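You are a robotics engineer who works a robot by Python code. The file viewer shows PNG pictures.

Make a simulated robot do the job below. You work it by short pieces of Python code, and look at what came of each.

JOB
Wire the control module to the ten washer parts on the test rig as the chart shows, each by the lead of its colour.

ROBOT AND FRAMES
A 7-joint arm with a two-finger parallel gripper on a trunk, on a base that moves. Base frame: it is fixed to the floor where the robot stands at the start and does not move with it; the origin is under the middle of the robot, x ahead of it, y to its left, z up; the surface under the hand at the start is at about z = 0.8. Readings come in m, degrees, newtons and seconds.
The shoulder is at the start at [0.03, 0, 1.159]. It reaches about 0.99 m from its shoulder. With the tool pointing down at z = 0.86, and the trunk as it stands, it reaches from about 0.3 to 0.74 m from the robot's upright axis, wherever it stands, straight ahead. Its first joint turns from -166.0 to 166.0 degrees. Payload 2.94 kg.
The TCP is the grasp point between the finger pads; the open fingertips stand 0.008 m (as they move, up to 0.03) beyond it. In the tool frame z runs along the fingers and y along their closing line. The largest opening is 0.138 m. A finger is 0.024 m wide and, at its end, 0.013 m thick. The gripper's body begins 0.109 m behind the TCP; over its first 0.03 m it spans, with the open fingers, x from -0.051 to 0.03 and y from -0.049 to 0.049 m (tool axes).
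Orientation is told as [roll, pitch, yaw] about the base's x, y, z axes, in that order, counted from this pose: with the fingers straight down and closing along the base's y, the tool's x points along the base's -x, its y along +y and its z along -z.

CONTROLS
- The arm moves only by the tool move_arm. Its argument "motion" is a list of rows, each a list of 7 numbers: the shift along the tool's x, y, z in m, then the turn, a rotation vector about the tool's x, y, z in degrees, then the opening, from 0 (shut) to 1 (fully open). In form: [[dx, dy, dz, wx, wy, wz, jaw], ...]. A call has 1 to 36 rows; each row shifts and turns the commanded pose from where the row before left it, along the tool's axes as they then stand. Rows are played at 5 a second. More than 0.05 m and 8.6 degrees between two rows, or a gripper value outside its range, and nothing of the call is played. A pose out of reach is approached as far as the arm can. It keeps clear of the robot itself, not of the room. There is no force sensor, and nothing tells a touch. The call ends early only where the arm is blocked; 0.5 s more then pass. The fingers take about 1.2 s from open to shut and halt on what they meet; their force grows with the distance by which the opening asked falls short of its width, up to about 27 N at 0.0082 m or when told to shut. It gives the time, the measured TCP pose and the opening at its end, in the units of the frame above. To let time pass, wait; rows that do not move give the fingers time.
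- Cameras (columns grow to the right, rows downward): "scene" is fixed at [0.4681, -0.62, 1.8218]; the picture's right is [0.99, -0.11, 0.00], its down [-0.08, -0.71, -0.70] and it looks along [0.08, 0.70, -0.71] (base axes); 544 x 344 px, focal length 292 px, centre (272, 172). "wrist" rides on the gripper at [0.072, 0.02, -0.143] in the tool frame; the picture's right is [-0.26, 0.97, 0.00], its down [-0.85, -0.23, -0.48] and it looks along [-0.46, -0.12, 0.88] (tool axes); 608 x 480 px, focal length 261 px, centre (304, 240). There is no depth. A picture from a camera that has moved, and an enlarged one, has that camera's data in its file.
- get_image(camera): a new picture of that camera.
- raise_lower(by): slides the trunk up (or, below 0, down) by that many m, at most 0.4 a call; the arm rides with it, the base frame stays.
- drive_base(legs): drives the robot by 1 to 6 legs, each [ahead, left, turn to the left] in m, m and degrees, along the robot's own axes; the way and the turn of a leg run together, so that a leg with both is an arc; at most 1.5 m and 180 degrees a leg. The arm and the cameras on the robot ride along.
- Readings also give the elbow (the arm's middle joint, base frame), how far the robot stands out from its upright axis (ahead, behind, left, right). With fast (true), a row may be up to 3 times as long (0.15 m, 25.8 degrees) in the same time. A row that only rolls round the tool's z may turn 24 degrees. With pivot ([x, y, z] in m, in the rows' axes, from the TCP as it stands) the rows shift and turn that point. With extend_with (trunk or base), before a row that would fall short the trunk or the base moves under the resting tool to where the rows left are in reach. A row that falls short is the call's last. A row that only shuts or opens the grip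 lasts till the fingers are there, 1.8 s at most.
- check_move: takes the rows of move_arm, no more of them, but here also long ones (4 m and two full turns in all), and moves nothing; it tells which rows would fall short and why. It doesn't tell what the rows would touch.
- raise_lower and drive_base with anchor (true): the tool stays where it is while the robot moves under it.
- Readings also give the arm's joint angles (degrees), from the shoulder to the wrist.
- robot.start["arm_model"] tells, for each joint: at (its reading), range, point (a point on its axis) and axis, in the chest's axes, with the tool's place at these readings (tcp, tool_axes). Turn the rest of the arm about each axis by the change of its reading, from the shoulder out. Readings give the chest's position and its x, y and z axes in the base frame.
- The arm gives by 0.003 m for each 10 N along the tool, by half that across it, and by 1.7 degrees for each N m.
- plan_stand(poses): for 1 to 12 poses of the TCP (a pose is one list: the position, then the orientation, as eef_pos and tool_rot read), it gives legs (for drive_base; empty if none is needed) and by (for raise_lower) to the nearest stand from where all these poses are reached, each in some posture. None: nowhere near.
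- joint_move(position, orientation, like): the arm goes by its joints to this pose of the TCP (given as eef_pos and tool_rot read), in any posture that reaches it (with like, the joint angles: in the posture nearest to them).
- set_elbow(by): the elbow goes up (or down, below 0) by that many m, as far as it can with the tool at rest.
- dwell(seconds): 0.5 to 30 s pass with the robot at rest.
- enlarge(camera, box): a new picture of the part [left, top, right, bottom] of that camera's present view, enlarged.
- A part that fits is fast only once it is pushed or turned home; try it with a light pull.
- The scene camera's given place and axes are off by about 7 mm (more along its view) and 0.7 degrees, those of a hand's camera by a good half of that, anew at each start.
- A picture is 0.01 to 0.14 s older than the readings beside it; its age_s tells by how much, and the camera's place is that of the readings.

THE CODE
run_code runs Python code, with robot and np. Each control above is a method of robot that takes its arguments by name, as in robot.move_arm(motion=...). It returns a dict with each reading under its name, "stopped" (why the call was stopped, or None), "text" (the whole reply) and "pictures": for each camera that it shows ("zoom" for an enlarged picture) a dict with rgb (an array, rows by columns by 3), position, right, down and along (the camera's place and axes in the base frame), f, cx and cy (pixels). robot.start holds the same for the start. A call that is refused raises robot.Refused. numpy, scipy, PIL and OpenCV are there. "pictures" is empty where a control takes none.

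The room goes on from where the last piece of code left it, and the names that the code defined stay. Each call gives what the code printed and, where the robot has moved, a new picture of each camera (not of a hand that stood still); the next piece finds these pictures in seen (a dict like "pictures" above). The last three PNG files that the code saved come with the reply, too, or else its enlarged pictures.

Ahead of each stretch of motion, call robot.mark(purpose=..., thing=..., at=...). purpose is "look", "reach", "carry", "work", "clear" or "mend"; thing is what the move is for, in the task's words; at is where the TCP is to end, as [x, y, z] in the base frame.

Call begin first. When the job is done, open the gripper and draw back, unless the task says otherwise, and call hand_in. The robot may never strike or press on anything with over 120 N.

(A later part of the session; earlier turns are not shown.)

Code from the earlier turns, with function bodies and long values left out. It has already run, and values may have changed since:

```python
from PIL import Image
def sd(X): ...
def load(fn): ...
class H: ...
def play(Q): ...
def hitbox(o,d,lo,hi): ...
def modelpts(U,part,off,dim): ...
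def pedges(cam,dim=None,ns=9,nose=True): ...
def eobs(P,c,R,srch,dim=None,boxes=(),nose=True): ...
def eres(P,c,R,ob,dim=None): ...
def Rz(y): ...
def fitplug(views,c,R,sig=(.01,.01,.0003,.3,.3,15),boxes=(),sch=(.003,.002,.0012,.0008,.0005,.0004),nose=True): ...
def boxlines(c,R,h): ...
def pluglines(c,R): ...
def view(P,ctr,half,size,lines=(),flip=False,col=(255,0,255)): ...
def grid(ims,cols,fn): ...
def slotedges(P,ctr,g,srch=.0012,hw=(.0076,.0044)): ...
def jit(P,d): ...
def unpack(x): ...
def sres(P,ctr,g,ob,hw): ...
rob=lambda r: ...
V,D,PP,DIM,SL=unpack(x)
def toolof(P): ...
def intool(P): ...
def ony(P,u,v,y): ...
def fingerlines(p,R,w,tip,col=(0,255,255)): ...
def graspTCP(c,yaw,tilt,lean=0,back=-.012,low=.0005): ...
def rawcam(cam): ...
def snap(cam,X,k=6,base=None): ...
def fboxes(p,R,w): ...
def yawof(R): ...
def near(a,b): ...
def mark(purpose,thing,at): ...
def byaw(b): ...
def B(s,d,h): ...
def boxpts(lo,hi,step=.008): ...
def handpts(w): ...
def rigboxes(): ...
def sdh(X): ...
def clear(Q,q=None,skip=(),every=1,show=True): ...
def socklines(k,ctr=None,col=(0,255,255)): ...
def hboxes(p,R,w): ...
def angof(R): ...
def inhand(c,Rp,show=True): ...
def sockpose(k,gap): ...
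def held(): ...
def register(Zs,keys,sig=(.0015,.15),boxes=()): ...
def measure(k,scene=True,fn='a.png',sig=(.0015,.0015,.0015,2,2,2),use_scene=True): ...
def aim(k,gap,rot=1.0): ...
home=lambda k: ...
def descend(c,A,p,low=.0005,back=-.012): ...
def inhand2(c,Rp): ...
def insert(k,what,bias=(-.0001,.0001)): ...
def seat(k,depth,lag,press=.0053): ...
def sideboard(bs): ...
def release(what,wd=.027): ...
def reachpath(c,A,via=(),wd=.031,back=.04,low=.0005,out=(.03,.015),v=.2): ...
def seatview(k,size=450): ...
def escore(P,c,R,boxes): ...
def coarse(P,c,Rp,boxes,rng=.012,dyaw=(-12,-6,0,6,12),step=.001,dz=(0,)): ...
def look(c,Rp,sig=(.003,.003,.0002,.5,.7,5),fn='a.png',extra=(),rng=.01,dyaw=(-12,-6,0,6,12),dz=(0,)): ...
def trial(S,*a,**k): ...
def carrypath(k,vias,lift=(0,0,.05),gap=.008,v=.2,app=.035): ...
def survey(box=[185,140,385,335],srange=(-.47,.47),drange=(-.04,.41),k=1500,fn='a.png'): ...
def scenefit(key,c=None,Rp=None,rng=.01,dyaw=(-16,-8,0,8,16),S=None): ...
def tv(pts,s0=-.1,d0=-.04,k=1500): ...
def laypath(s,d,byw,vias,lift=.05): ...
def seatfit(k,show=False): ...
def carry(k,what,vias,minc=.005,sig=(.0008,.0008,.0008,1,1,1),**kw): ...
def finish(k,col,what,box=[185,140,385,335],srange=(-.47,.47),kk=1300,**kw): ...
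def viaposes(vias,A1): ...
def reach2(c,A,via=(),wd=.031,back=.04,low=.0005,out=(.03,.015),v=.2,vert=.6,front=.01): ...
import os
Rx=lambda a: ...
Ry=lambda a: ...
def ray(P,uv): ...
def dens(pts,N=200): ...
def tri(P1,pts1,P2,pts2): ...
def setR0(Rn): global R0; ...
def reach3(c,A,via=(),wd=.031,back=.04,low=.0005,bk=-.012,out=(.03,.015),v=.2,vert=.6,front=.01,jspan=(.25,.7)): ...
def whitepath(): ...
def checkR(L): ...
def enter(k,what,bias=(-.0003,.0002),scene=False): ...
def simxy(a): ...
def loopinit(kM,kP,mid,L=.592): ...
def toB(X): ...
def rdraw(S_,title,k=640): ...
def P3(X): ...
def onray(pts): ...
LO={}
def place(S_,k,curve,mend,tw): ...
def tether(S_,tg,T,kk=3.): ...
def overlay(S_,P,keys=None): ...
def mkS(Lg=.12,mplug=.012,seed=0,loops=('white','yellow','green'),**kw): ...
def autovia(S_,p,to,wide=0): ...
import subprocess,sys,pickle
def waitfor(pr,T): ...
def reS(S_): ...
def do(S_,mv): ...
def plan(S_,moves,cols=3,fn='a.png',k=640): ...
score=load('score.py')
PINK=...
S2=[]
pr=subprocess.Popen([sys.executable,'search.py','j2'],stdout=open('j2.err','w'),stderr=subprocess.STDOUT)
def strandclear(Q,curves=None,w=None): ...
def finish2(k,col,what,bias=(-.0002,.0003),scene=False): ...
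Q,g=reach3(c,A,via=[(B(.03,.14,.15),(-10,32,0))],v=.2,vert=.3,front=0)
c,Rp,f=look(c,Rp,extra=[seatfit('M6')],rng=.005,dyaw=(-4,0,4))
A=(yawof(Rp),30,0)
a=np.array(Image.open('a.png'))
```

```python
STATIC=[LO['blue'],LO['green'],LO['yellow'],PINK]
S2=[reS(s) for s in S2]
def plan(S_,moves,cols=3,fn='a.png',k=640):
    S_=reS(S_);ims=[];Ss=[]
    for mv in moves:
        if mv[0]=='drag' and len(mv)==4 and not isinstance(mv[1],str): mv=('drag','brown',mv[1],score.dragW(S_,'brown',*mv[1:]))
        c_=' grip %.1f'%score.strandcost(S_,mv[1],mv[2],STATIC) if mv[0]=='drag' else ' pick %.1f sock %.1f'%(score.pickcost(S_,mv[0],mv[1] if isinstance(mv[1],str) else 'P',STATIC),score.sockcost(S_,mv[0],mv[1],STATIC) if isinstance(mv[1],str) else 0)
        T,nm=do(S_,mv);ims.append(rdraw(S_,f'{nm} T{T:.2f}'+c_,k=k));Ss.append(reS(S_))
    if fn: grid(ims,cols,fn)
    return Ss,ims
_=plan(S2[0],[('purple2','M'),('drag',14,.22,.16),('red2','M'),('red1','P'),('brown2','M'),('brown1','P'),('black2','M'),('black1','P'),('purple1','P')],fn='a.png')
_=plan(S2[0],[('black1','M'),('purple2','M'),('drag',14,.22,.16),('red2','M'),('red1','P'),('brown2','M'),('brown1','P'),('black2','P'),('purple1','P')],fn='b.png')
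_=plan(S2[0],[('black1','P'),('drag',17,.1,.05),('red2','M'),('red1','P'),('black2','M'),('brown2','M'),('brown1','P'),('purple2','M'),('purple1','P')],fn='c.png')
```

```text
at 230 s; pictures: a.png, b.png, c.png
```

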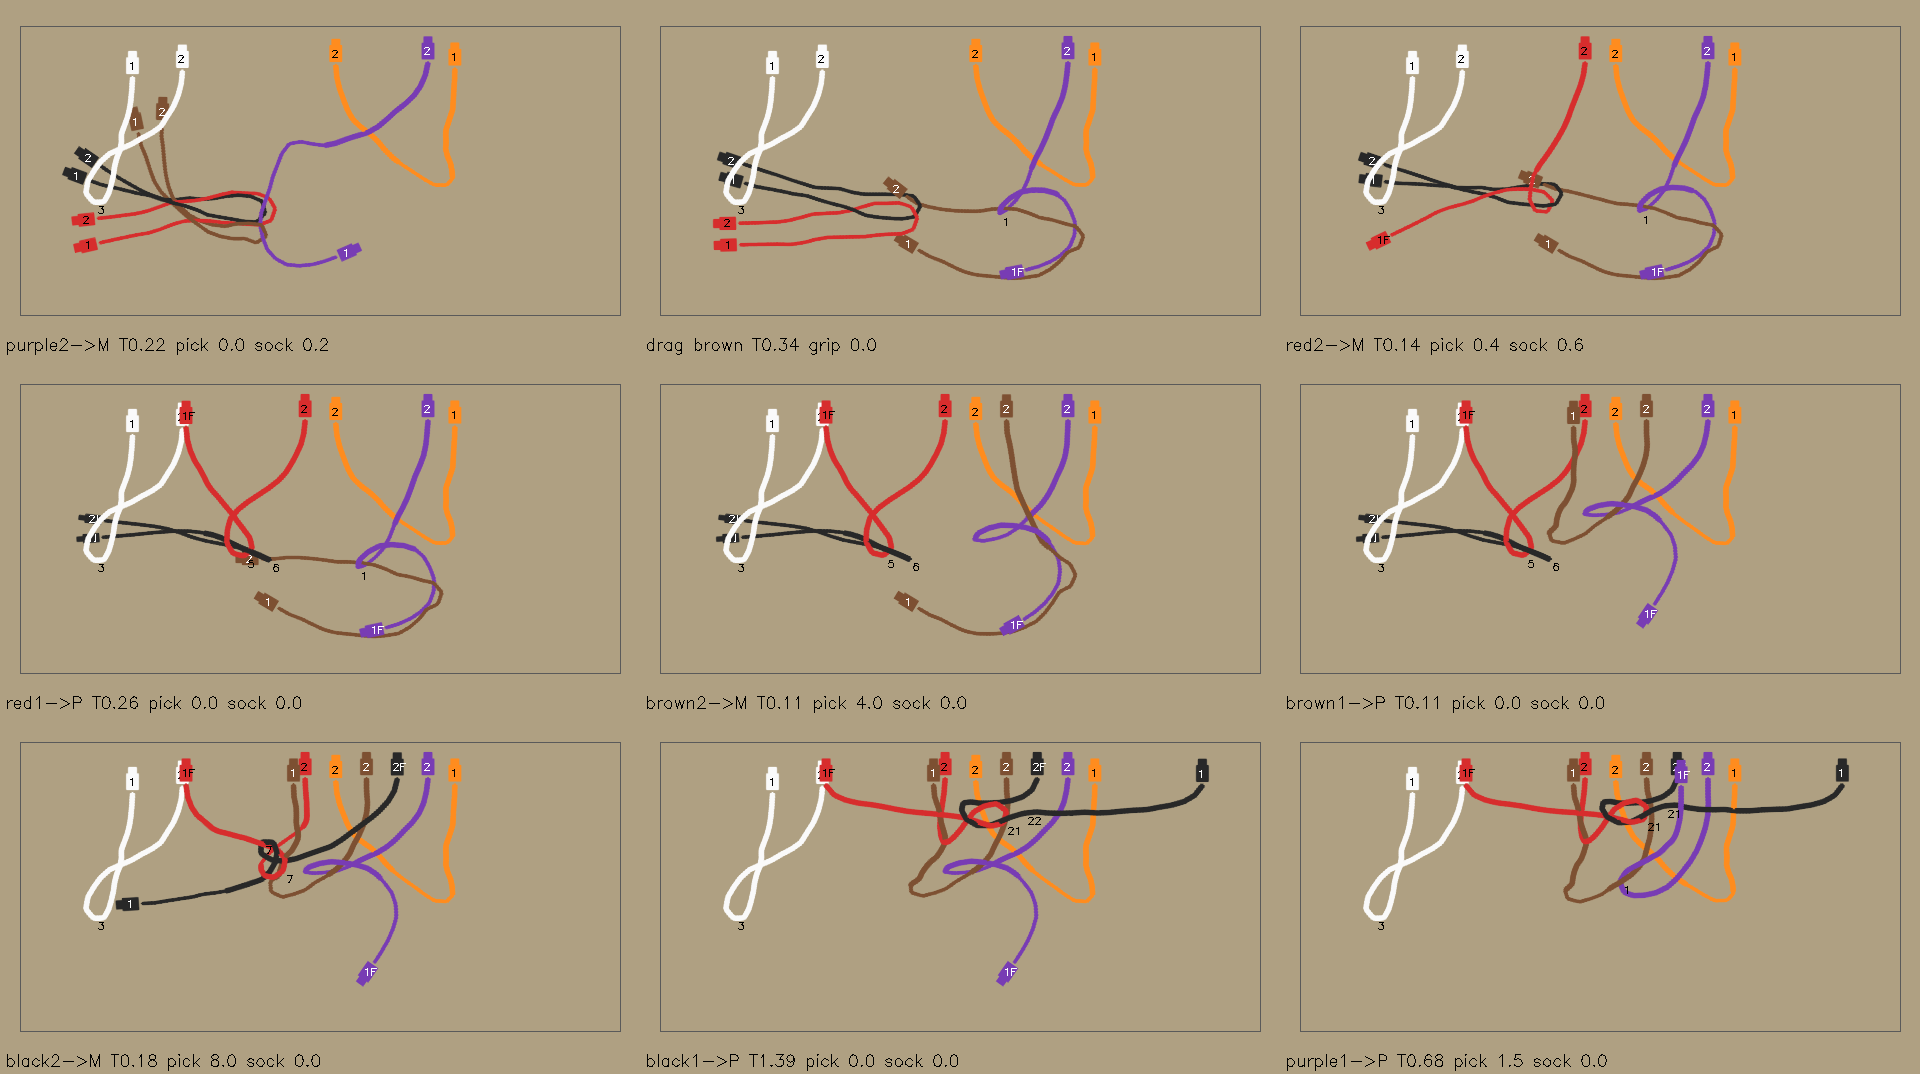

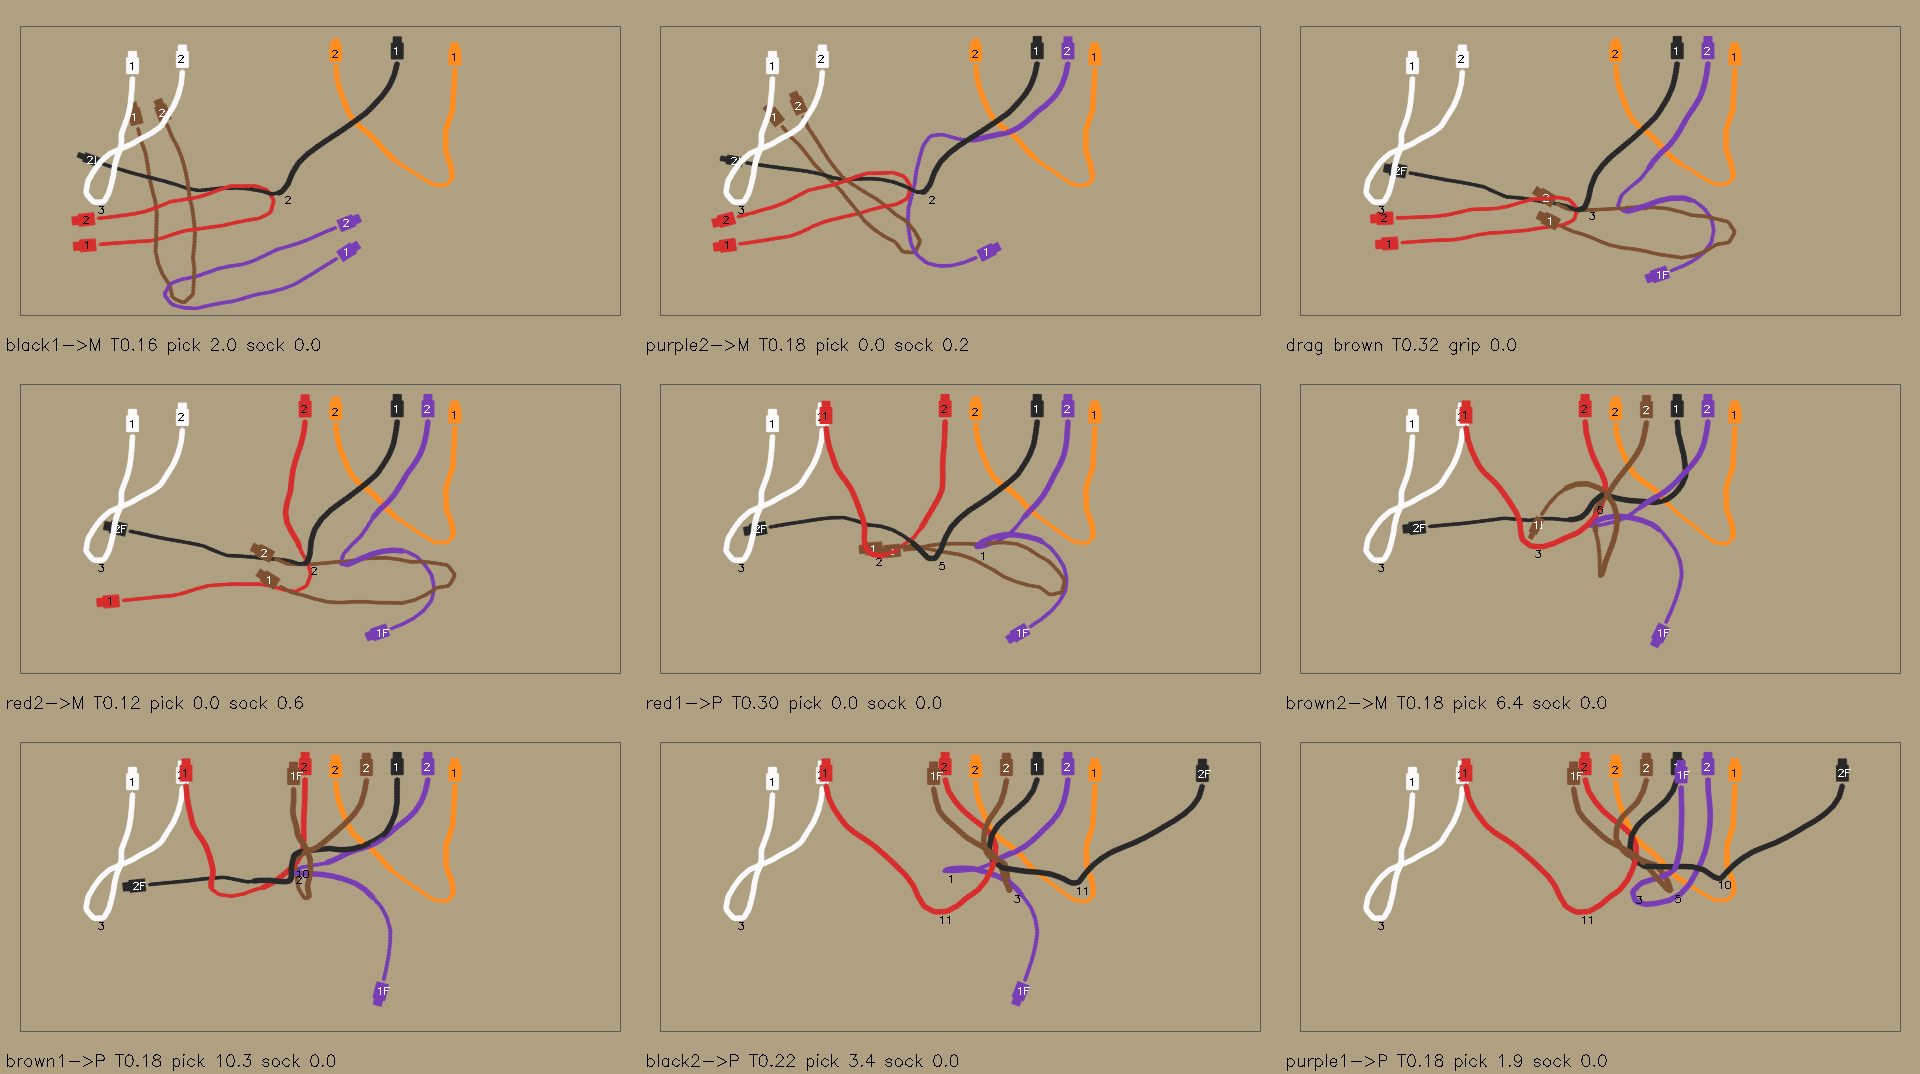

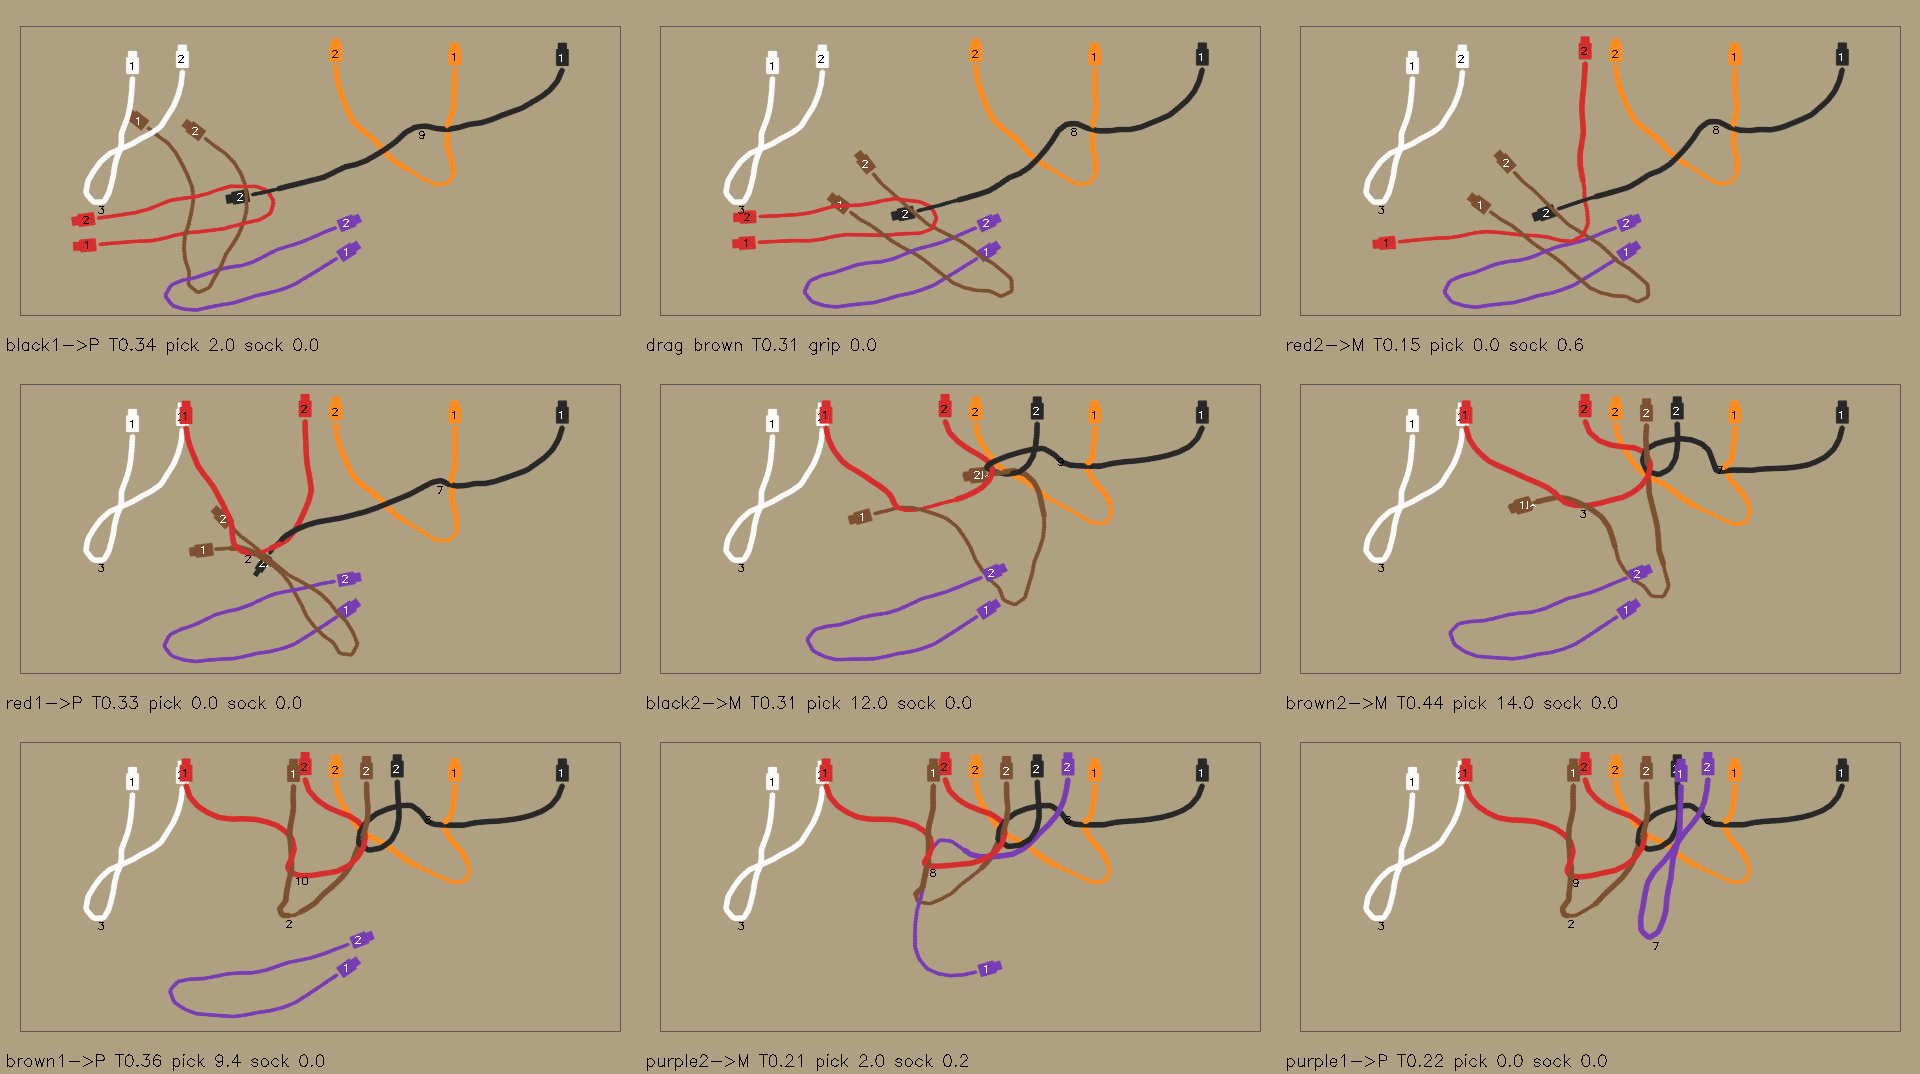

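```python
open('score.py','a').write('''
def cross(S,a,b):
    "crossings seen from above, along lead a from its plug 1: + where a lies on top"
    A=S.x[S.keys.index(a)*S.n:][:S.n];B=S.x[S.keys.index(b)*S.n:][:S.n]
    p=A[:-1,None];r=np.diff(A,axis=0)[:,None];q=B[None,:-1];s=np.diff(B,axis=0)[None]
    c=lambda u,v:u[...,0]*v[...,1]-u[...,1]*v[...,0]
    den=c(r,s)+1e-15;u=c(q-p,s)/den;v=c(q-p,r)/den;I,J=np.nonzero((u>=0)&(u<1)&(v>=0)&(v<1))
    return ''.join('+' if A[i,2]+u[i,j]*r[i,0,2]>B[j,2]+v[i,j]*s[0,j,2] else '-' for i,j in sorted(zip(I,J),key=lambda t:t[0]+u[t]))
def woven(S,a,b):
    c=cross(S,a,b);return min(c.count('+'),c.count('-'))
''')
open('batch.py','w').write('''
import sys,pickle,copy,time,os
os.environ['OMP_NUM_THREADS']='1';os.environ['OPENBLAS_NUM_THREADS']='1'
import numpy as np,rods,score,multiprocessing as mp
job=pickle.load(open(sys.argv[1],'rb'));static=job['static']
def mk(d): S=rods.Sim.__new__(rods.Sim);S.__dict__.update(copy.deepcopy(d));return S
def work(a):
    S=mk(job['states'][a[1]]);out=[]
    for mv in job['plans'][a[0]]:
        if mv[0]=='drag': c=score.strandcost(S,mv[1],mv[2],static);T=S.drag(*mv[1:],speed=.18)
        else:
            so=isinstance(mv[1],str);c=score.pickcost(S,mv[0],mv[1] if so else 'P',static)+(score.sockcost(S,*mv[:2],static) if so else 0)
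            T=S.move(*mv[:2],**(mv[2] if len(mv)>2 else score.autovia(S,*mv[:2])))
        out.append((c,T,copy.deepcopy(S.__dict__)))
    return out
if __name__=='__main__':
    nv=len(job['states']);r=mp.Pool(2).map(work,[(i,j) for i in range(len(job['plans'])) for j in range(nv)],1)
    pickle.dump([r[i*nv:(i+1)*nv] for i in range(len(job['plans']))],open(sys.argv[1]+'.out','wb'))
''')
score=load('score.py')
def launch(states,plans,name='j3'):
    global pr
    if os.path.exists(name+'.out'): os.remove(name+'.out')
    pickle.dump(dict(states=[s.__dict__ for s in states],static=STATIC,plans=plans),open(name,'wb'))
    pr=subprocess.Popen([sys.executable,'batch.py',name],stdout=open(name+'.err','w'),stderr=subprocess.STDOUT)
def result(name='j3',T=285):
    waitfor(pr,T)
    if pr.poll() is None: print('running');return None
    print(open(name+'.err').read());return pickle.load(open(name+'.out','rb'))
VAR=[dict(Lg=.115,mplug=.012,seed=0,mu=.6,muc=.4),dict(Lg=.125,mplug=.02,seed=1,mu=.8,muc=.6),dict(Lg=.11,mplug=.008,seed=2,mu=.5,muc=.3,boot=.0025),dict(Lg=.12,mplug=.015,seed=3,mu=.9,muc=.8,boot=.0015),dict(Lg=.115,mplug=.015,seed=4,mu=.5,muc=.5,boot=.0015)]
def mkS2(**v):
    S_=mkS(loops=('white',),**v);S_.move('orange2','M',via=[(.05,.12,.095)]);S_.move('orange1','P',via=[(.16,.16,.12),(.2,.1,.21)]);return S_
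S2=[mkS2(**v) for v in VAR]
PL_=[];NM=[]
for pre in ([],[('purple2','M')]):
  for j,(s0,d0) in ((13,(-.25,.34)),(18,(-.2,.373))):
    if pre and j==18: continue
    if pre: j,s0,d0=14,-.16,.32
    for h in (.02,.08,.2):
        for dm in (.33,.39):
            e=.36 if j==18 else .3
            PL_.append(pre+[('drag','brown',j,[(s0+.03,max(d0,dm-.03),min(h,.04),10),(s0+.2,dm,h,55 if not pre else 20),(e-.04,.34,max(.02,h*.5),75 if not pre else 25),(e,.34,.003,75 if not pre else 25)])]);NM.append((len(pre),j,h,dm))
launch(S2,PL_);RS=result(T=220)
```

```text
at 230 s; pictures: none, as the robot has not moved
```

```python
RS=result()
def freeplugs(S_): return [k+e for k in S_.keys for e in '12' if S_.w[S_.idx(k+e)[0]]>0]
def summary(RS,NM):
    for nm,r in zip(NM,RS):
        Sx=[reS(v[-1][2]) for v in r];fp=freeplugs(Sx[0])
        print(nm,'cost',np.mean([[m[0] for m in v] for v in r],0).round(1),'T %.1f'%max(m[1] for v in r for m in v),'woven',[''.join(str(score.woven(S_,a,b)) for S_ in Sx) for a,b in(('brown','purple'),('brown','red'),('brown','black'),('red','black'))],' '.join('%s:%.1f'%(p[:3]+p[-1],np.mean([score.pickcost(S_,p,'P',STATIC) for S_ in Sx])) for p in fp))
summary(RS,NM)
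def show(RS,idx,fn='a.png',k=380,step=-1,NM=None):
    grid([rdraw(reS(v[step][2]),str(NM[i]) if NM else str(i),k=k) for i in idx for v in RS[i]],len(RS[0]),fn)
show(RS,range(0,6),'a.png',NM=NM);show(RS,range(6,12),'b.png',NM=NM);show(RS,range(12,18),'c.png',NM=NM)
```

```text
(0, 13, 0.02, 0.33) cost [0.] T 1.0 woven ['10111', '01011', '11011', '11131'] pur1:2.8 pur2:3.6 bro1:5.6 bro2:4.8 red1:0.0 red2:2.0 bla1:1.6 bla2:2.4
(0, 13, 0.02, 0.39) cost [0.] T 0.9 woven ['11011', '00001', '00011', '11111'] pur1:5.2 pur2:4.0 bro1:4.0 bro2:4.8 red1:0.0 red2:1.6 bla1:3.2 bla2:2.5
(0, 13, 0.08, 0.33) cost [0.] T 0.8 woven ['11011', '10011', '00001', '11111'] pur1:3.2 pur2:3.6 bro1:5.2 bro2:4.4 red1:1.2 red2:3.6 bla1:3.6 bla2:3.6
(0, 13, 0.08, 0.39) cost [0.] T 0.9 woven ['00000', '00000', '00001', '11111'] pur1:2.8 pur2:2.0 bro1:2.4 bro2:2.4 red1:0.4 red2:0.6 bla1:3.2 bla2:3.3
(0, 13, 0.2, 0.33) cost [0.] T 0.7 woven ['00000', '00000', '00010', '11111'] pur1:2.0 pur2:2.4 bro1:3.2 bro2:3.2 red1:0.0 red2:1.3 bla1:3.4 bla2:4.4
(0, 13, 0.2, 0.39) cost [0.] T 0.6 woven ['01010', '00000', '01010', '11111'] pur1:4.4 pur2:5.6 bro1:2.8 bro2:3.6 red1:0.0 red2:0.1 bla1:3.2 bla2:3.4
(0, 18, 0.02, 0.33) cost [0.] T 1.0 woven ['01111', '01001', '01000', '11111'] pur1:6.4 pur2:2.8 bro1:6.0 bro2:6.0 red1:1.2 red2:2.4 bla1:2.4 bla2:1.7
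(0, 18, 0.02, 0.39) cost [0.] T 0.9 woven ['11111', '00010', '00000', '11111'] pur1:5.6 pur2:2.8 bro1:4.4 bro2:6.4 red1:1.2 red2:3.2 bla1:3.2 bla2:2.8
(0, 18, 0.08, 0.33) cost [0.] T 0.8 woven ['11011', '00010', '00001', '11111'] pur1:6.4 pur2:3.6 bro1:6.8 bro2:8.0 red1:2.4 red2:4.0 bla1:2.8 bla2:3.0
(0, 18, 0.08, 0.39) cost [0.] T 0.9 woven ['11011', '01001', '01000', '13111'] pur1:5.6 pur2:4.8 bro1:6.4 bro2:6.8 red1:1.2 red2:2.8 bla1:2.4 bla2:3.2
(0, 18, 0.2, 0.33) cost [0.] T 0.6 woven ['00000', '00000', '00000', '11111'] pur1:2.4 pur2:1.2 bro1:2.4 bro2:3.2 red1:0.0 red2:0.6 bla1:3.8 bla2:4.5
(0, 18, 0.2, 0.39) cost [0.] T 0.6 woven ['00011', '00000', '00000', '11111'] pur1:4.4 pur2:2.4 bro1:1.6 bro2:2.0 red1:0.0 red2:0.8 bla1:4.3 bla2:4.3
(1, 14, 0.02, 0.33) cost [0.2 0.8] T 0.9 woven ['11111', '10011', '10001', '11111'] pur1:1.6 bro1:4.4 bro2:6.0 red1:0.4 red2:2.4 bla1:3.2 bla2:2.8
(1, 14, 0.02, 0.39) cost [0.2 0.8] T 0.9 woven ['11111', '00000', '10001', '11111'] pur1:2.4 bro1:2.0 bro2:3.6 red1:0.0 red2:1.6 bla1:4.0 bla2:2.4
(1, 14, 0.08, 0.33) cost [0.2 0.8] T 0.7 woven ['11111', '00100', '01111', '11311'] pur1:3.5 bro1:3.6 bro2:5.2 red1:0.4 red2:1.2 bla1:2.8 bla2:3.6
(1, 14, 0.08, 0.39) cost [0.2 0.8] T 0.8 woven ['11111', '10101', '10101', '11111'] pur1:3.9 bro1:4.0 bro2:5.2 red1:0.8 red2:2.4 bla1:3.6 bla2:3.6
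(1, 14, 0.2, 0.33) cost [0.2 0.8] T 0.6 woven ['11111', '00000', '01000', '11111'] pur1:2.5 bro1:1.2 bro2:1.2 red1:0.0 red2:0.9 bla1:3.4 bla2:3.7
(1, 14, 0.2, 0.39) cost [0.2 0.8] T 1.2 woven ['13122', '01000', '00000', '11111'] pur1:3.0 bro1:1.2 bro2:2.8 red1:0.0 red2:0.8 bla1:3.2 bla2:3.4
at 230 s; pictures: a.png, b.png, c.png
```

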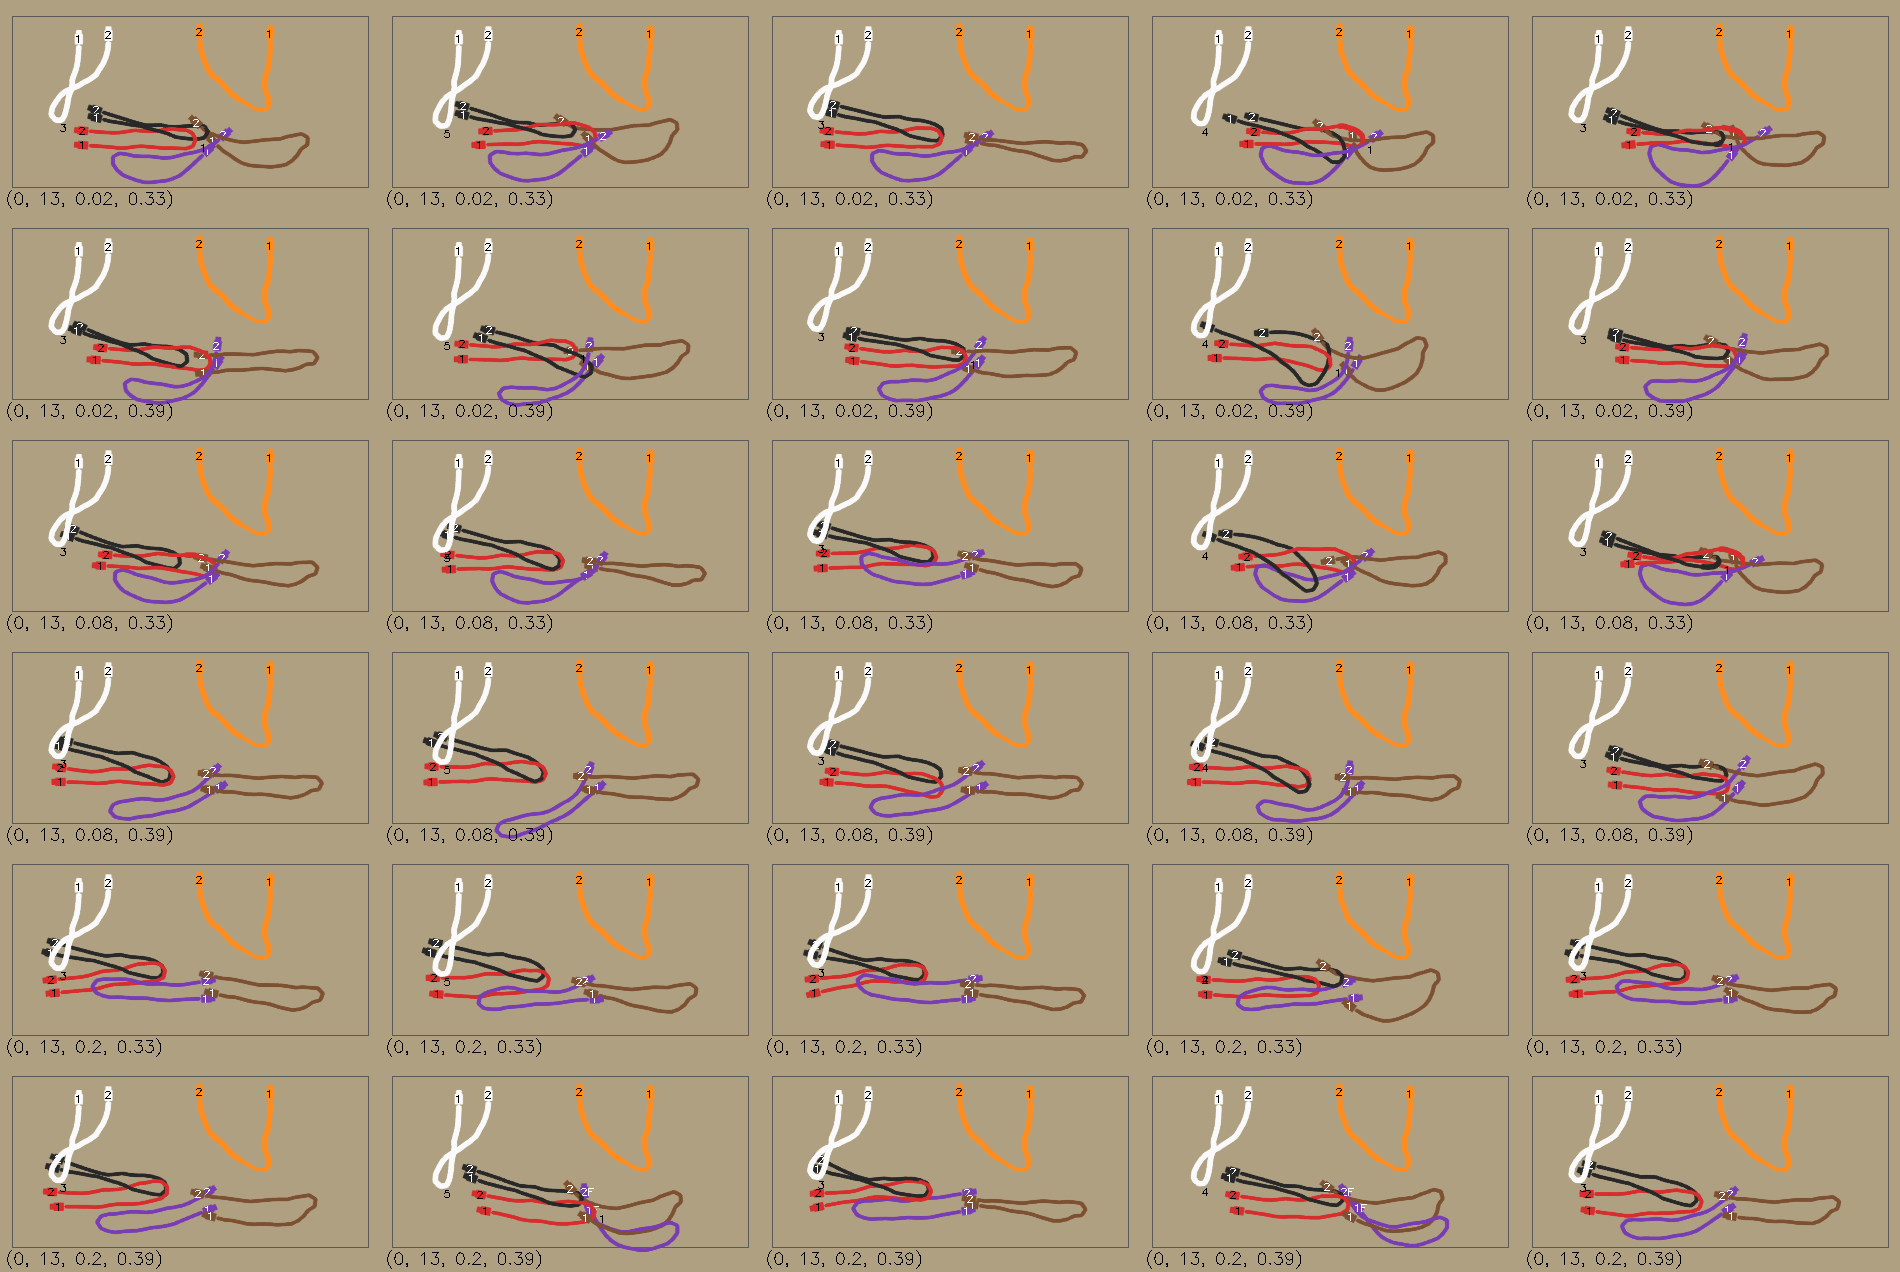

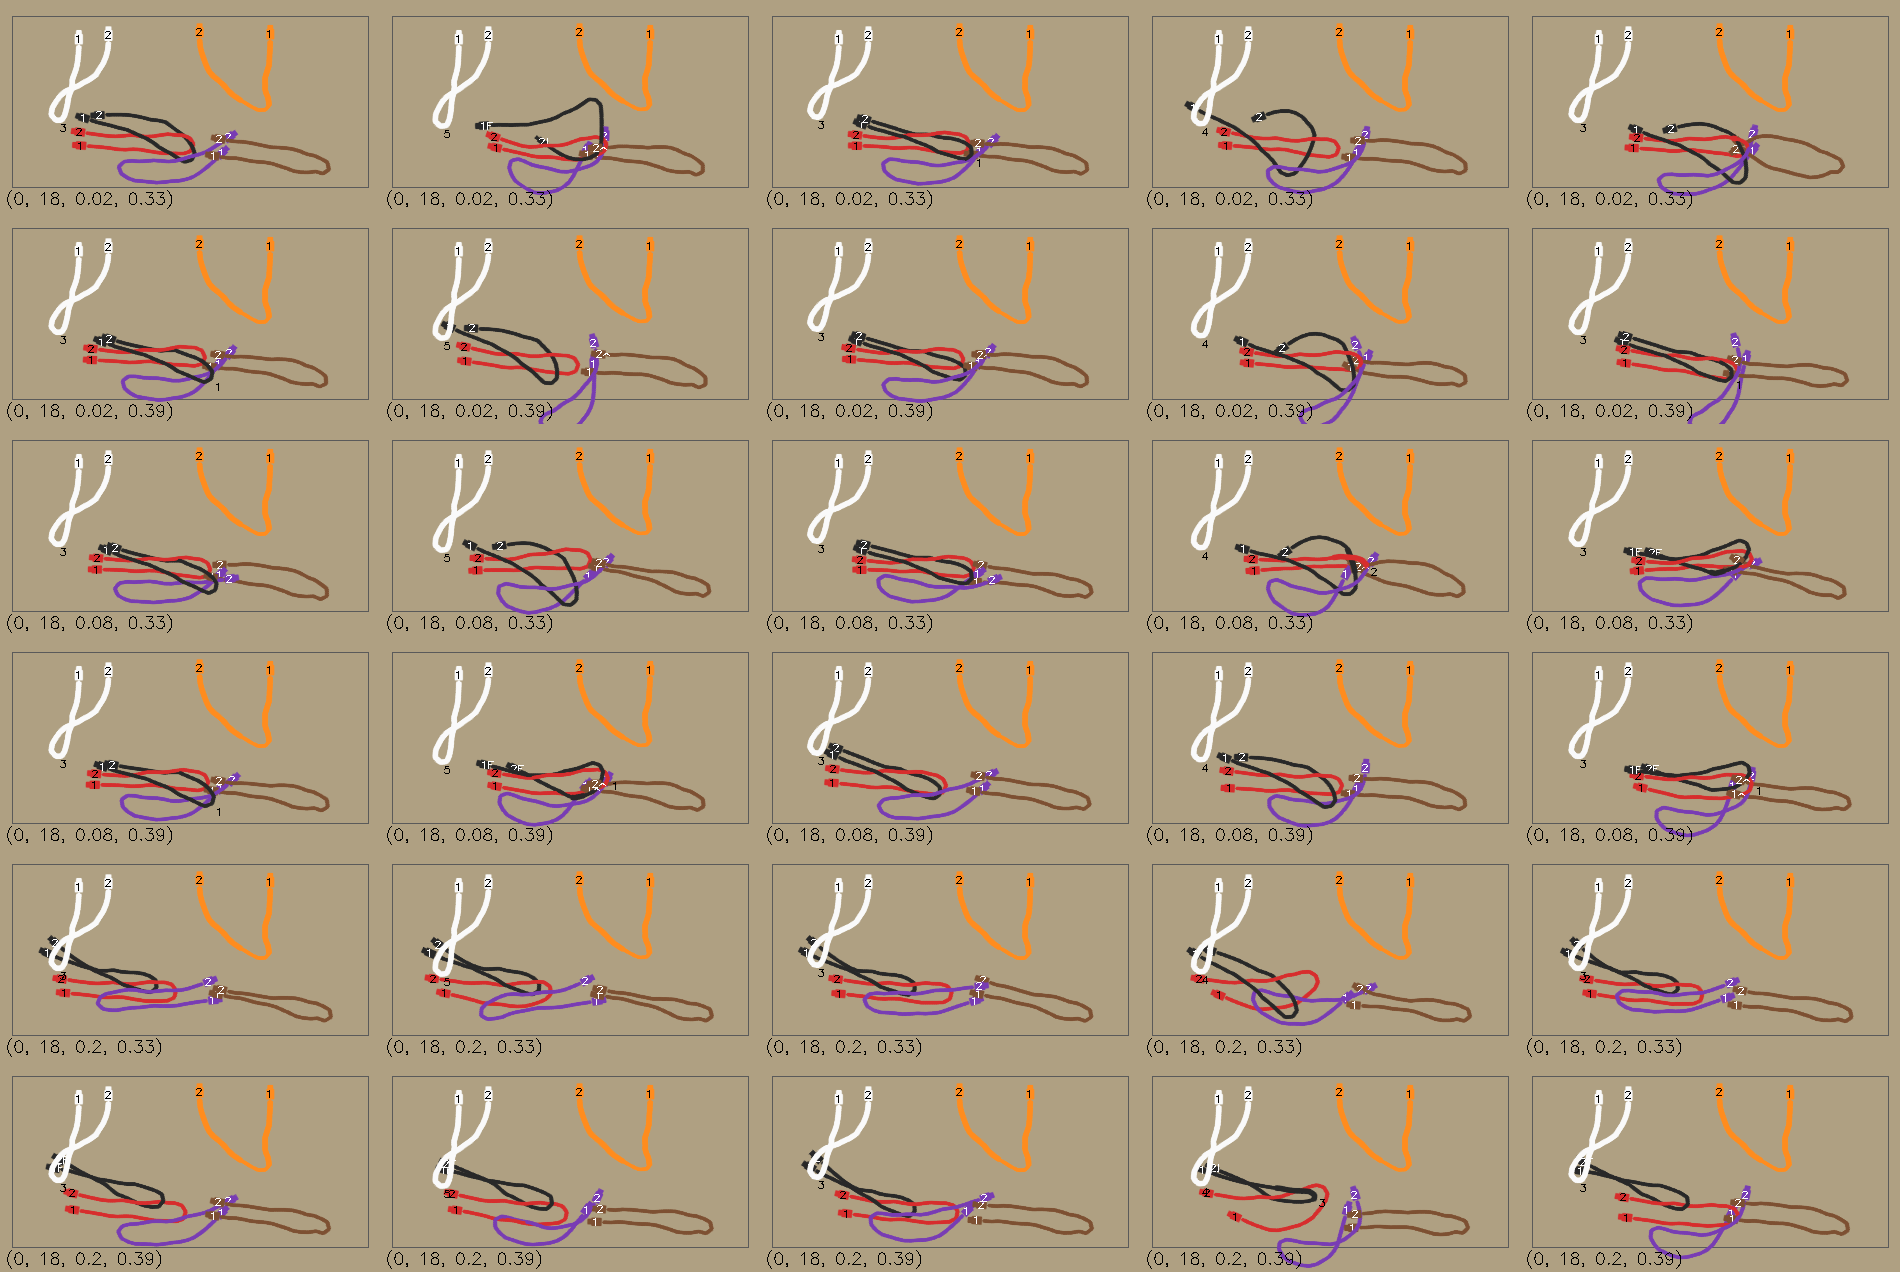

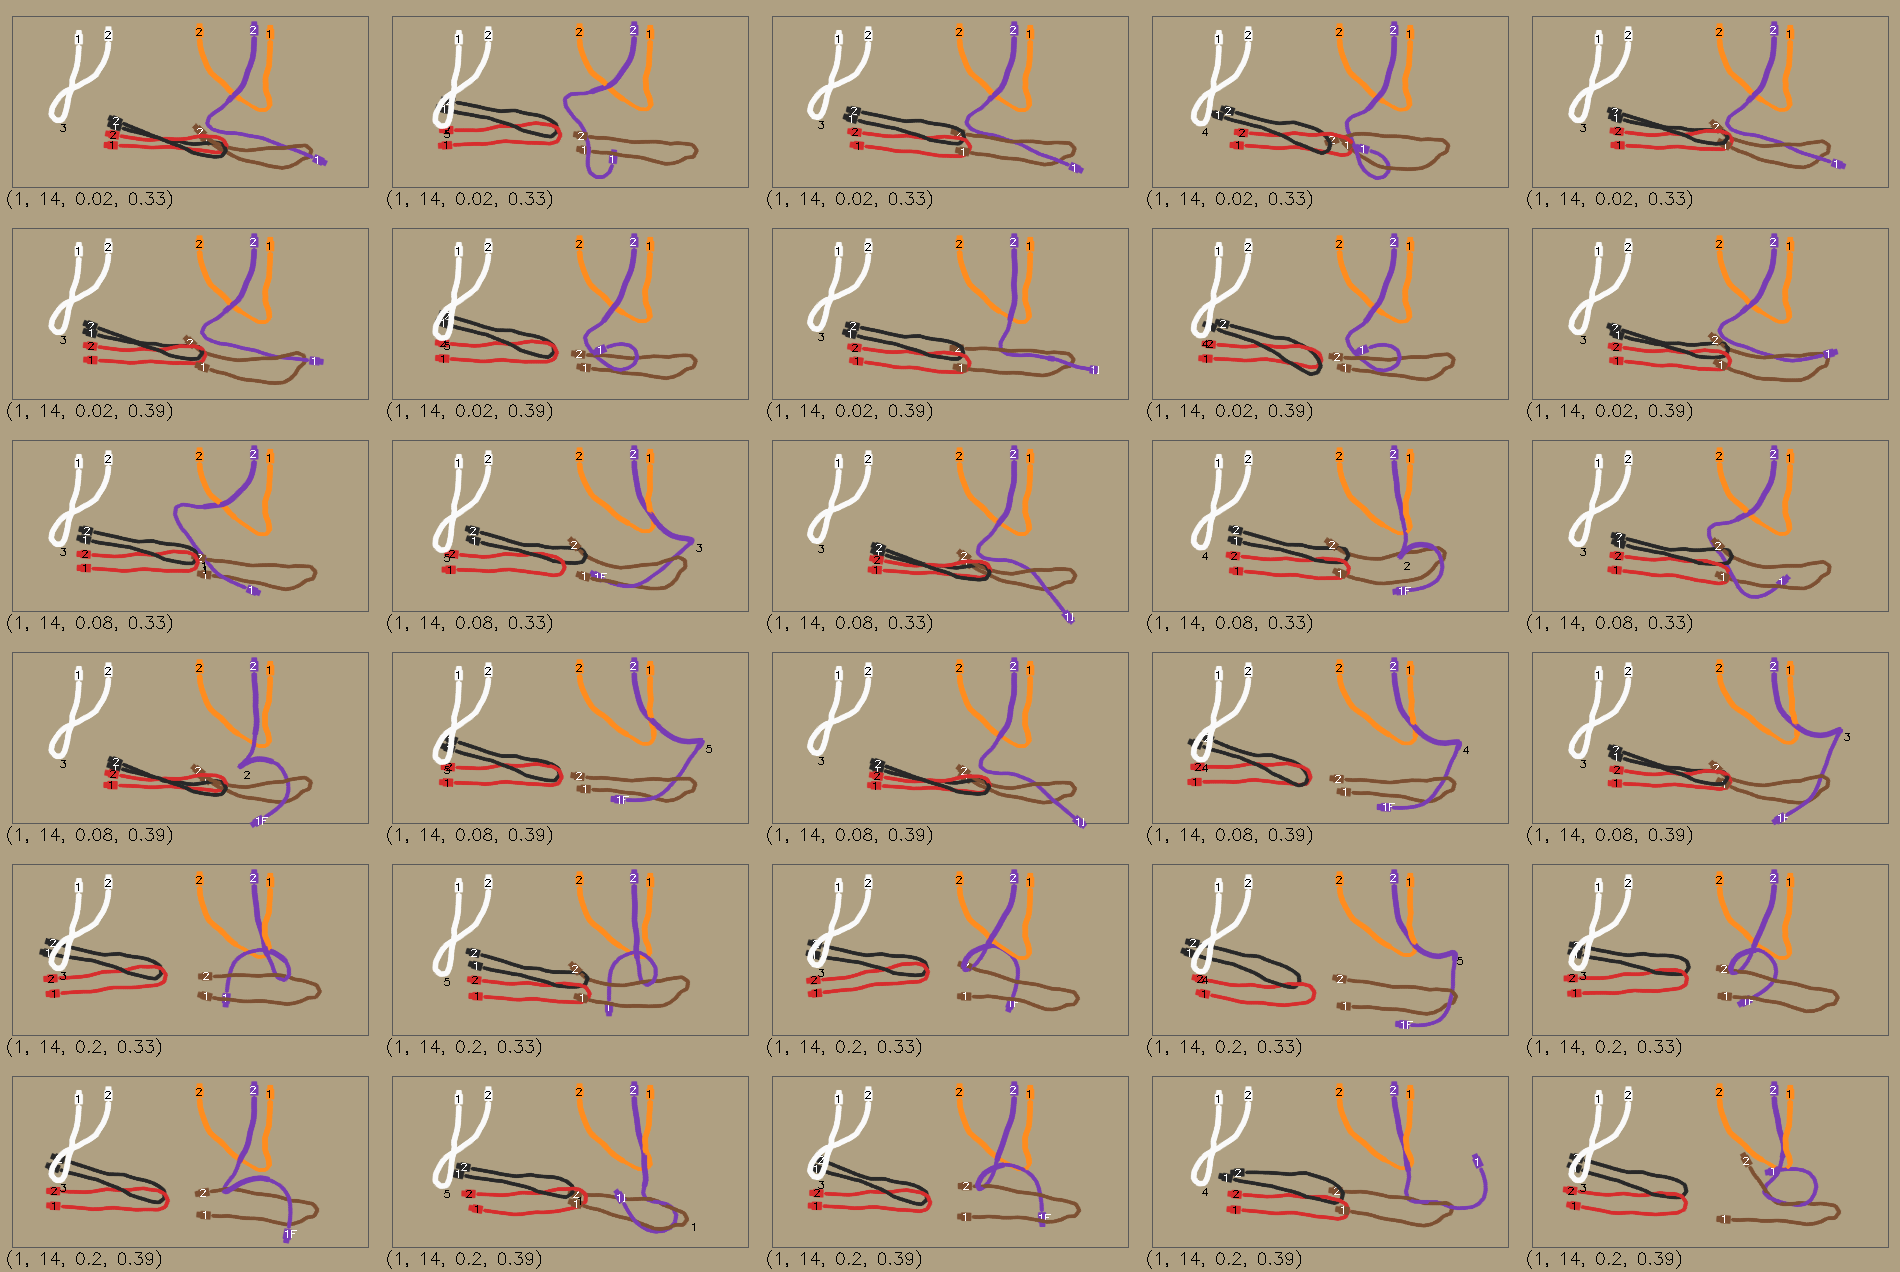

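```python
BP=('black1','P',dict(via=[(-.36,.31,.05),(-.1,.34,.17),(.2,.3,.26),(.36,.17,.28)],h=.04))
RM=('red2','M',dict(via=[(-.33,.32,.06),(-.16,.31,.17),(-.03,.2,.16)],h=.04))
def dpath(j,lay,top=.36,sm=-.17,dm=.31):
    e=.43 if j>=16 else .37
    W=[(-.21,.36,.12,0),(sm,dm,top,25)]
    if lay==1: W+=[(.05,.32,top,80),(.17,.33,.28,85),(e-.05,.35,.08,85),(e,.35,.003,85)]
    else: W[1]=(sm,dm,top,-10);W+=[(.2,.33,top,-70),(.36,.33,top-.03,-95),(.33,.335,.26,-95),(.15,.35,.07,-95),(.11+(.43-e),.35,.003,-95)]
    return ('drag','brown',j,W)
PL_=[];NM=[]
for pre in ([],[BP],[BP,RM]):
    for j in (13,18):
        for lay in (1,2):
            PL_.append(pre+[dpath(j,lay)]);NM.append((len(pre),j,lay))
launch(S2,PL_);RS=result()
```

```text
at 230 s; pictures: none, as the robot has not moved
```

```python
RS=result();summary(RS,NM)
show(RS,range(0,4),'a.png',NM=NM);show(RS,range(4,8),'b.png',NM=NM)
grid([rdraw(reS(v[st][2]),str(NM[i])+str(st),k=380) for i,st in((8,0),(8,1),(8,2),(9,2),(10,2),(11,2)) for v in RS[i]],5,'c.png')
```

```text
(0, 13, 1) cost [0.] T 0.6 woven ['00100', '00000', '00000', '11111'] pur1:0.8 pur2:0.4 bro1:1.2 bro2:2.0 red1:0.8 red2:1.9 bla1:3.6 bla2:3.7
(0, 13, 2) cost [0.] T 0.6 woven ['10000', '00000', '00000', '11111'] pur1:0.8 pur2:0.0 bro1:0.0 bro2:4.8 red1:0.0 red2:1.5 bla1:3.6 bla2:3.8
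(0, 18, 1) cost [0.] T 0.7 woven ['00000', '00000', '00000', '11111'] pur1:0.0 pur2:0.0 bro1:2.0 bro2:2.0 red1:1.2 red2:2.3 bla1:3.6 bla2:3.8
(0, 18, 2) cost [0.] T 0.6 woven ['00000', '00000', '00000', '11111'] pur1:0.0 pur2:0.0 bro1:0.4 bro2:0.4 red1:1.6 red2:3.1 bla1:3.8 bla2:3.9
(1, 13, 1) cost [1.6 0. ] T 0.7 woven ['10001', '00000', '00000', '00000'] pur1:2.0 pur2:0.0 bro1:0.8 bro2:4.2 red1:2.8 red2:1.2 bla2:2.8
(1, 13, 2) cost [1.6 0. ] T 0.6 woven ['11001', '00000', '00000', '00000'] pur1:1.6 pur2:0.0 bro1:0.0 bro2:4.8 red1:0.7 red2:1.6 bla2:3.1
(1, 18, 1) cost [1.6 2. ] T 0.5 woven ['00000', '00000', '00000', '00000'] pur1:0.0 pur2:0.0 bro1:0.0 bro2:0.0 red1:2.1 red2:3.5 bla2:2.5
(1, 18, 2) cost [1.6 2. ] T 0.5 woven ['00000', '00000', '00000', '00000'] pur1:0.0 pur2:0.0 bro1:0.0 bro2:0.0 red1:2.2 red2:3.8 bla2:2.5
(2, 13, 1) cost [1.6 2.1 0. ] T 0.5 woven ['11001', '00010', '00000', '00000'] pur1:2.8 pur2:0.4 bro1:1.6 bro2:3.6 red1:0.7 bla2:1.2
(2, 13, 2) cost [1.6 2.1 0. ] T 0.6 woven ['11001', '00000', '00000', '01000'] pur1:2.0 pur2:1.6 bro1:0.0 bro2:4.4 red1:0.6 bla2:1.3
(2, 18, 1) cost [1.6 2.1 1.2] T 0.5 woven ['00000', '00000', '00000', '00000'] pur1:0.0 pur2:0.0 bro1:0.0 bro2:0.0 red1:0.2 bla2:1.7
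(2, 18, 2) cost [1.6 2.1 1.2] T 0.5 woven ['00000', '00000', '00000', '00000'] pur1:0.0 pur2:0.0 bro1:0.0 bro2:0.0 red1:0.2 bla2:1.7
at 230 s; pictures: a.png, b.png, c.png
```

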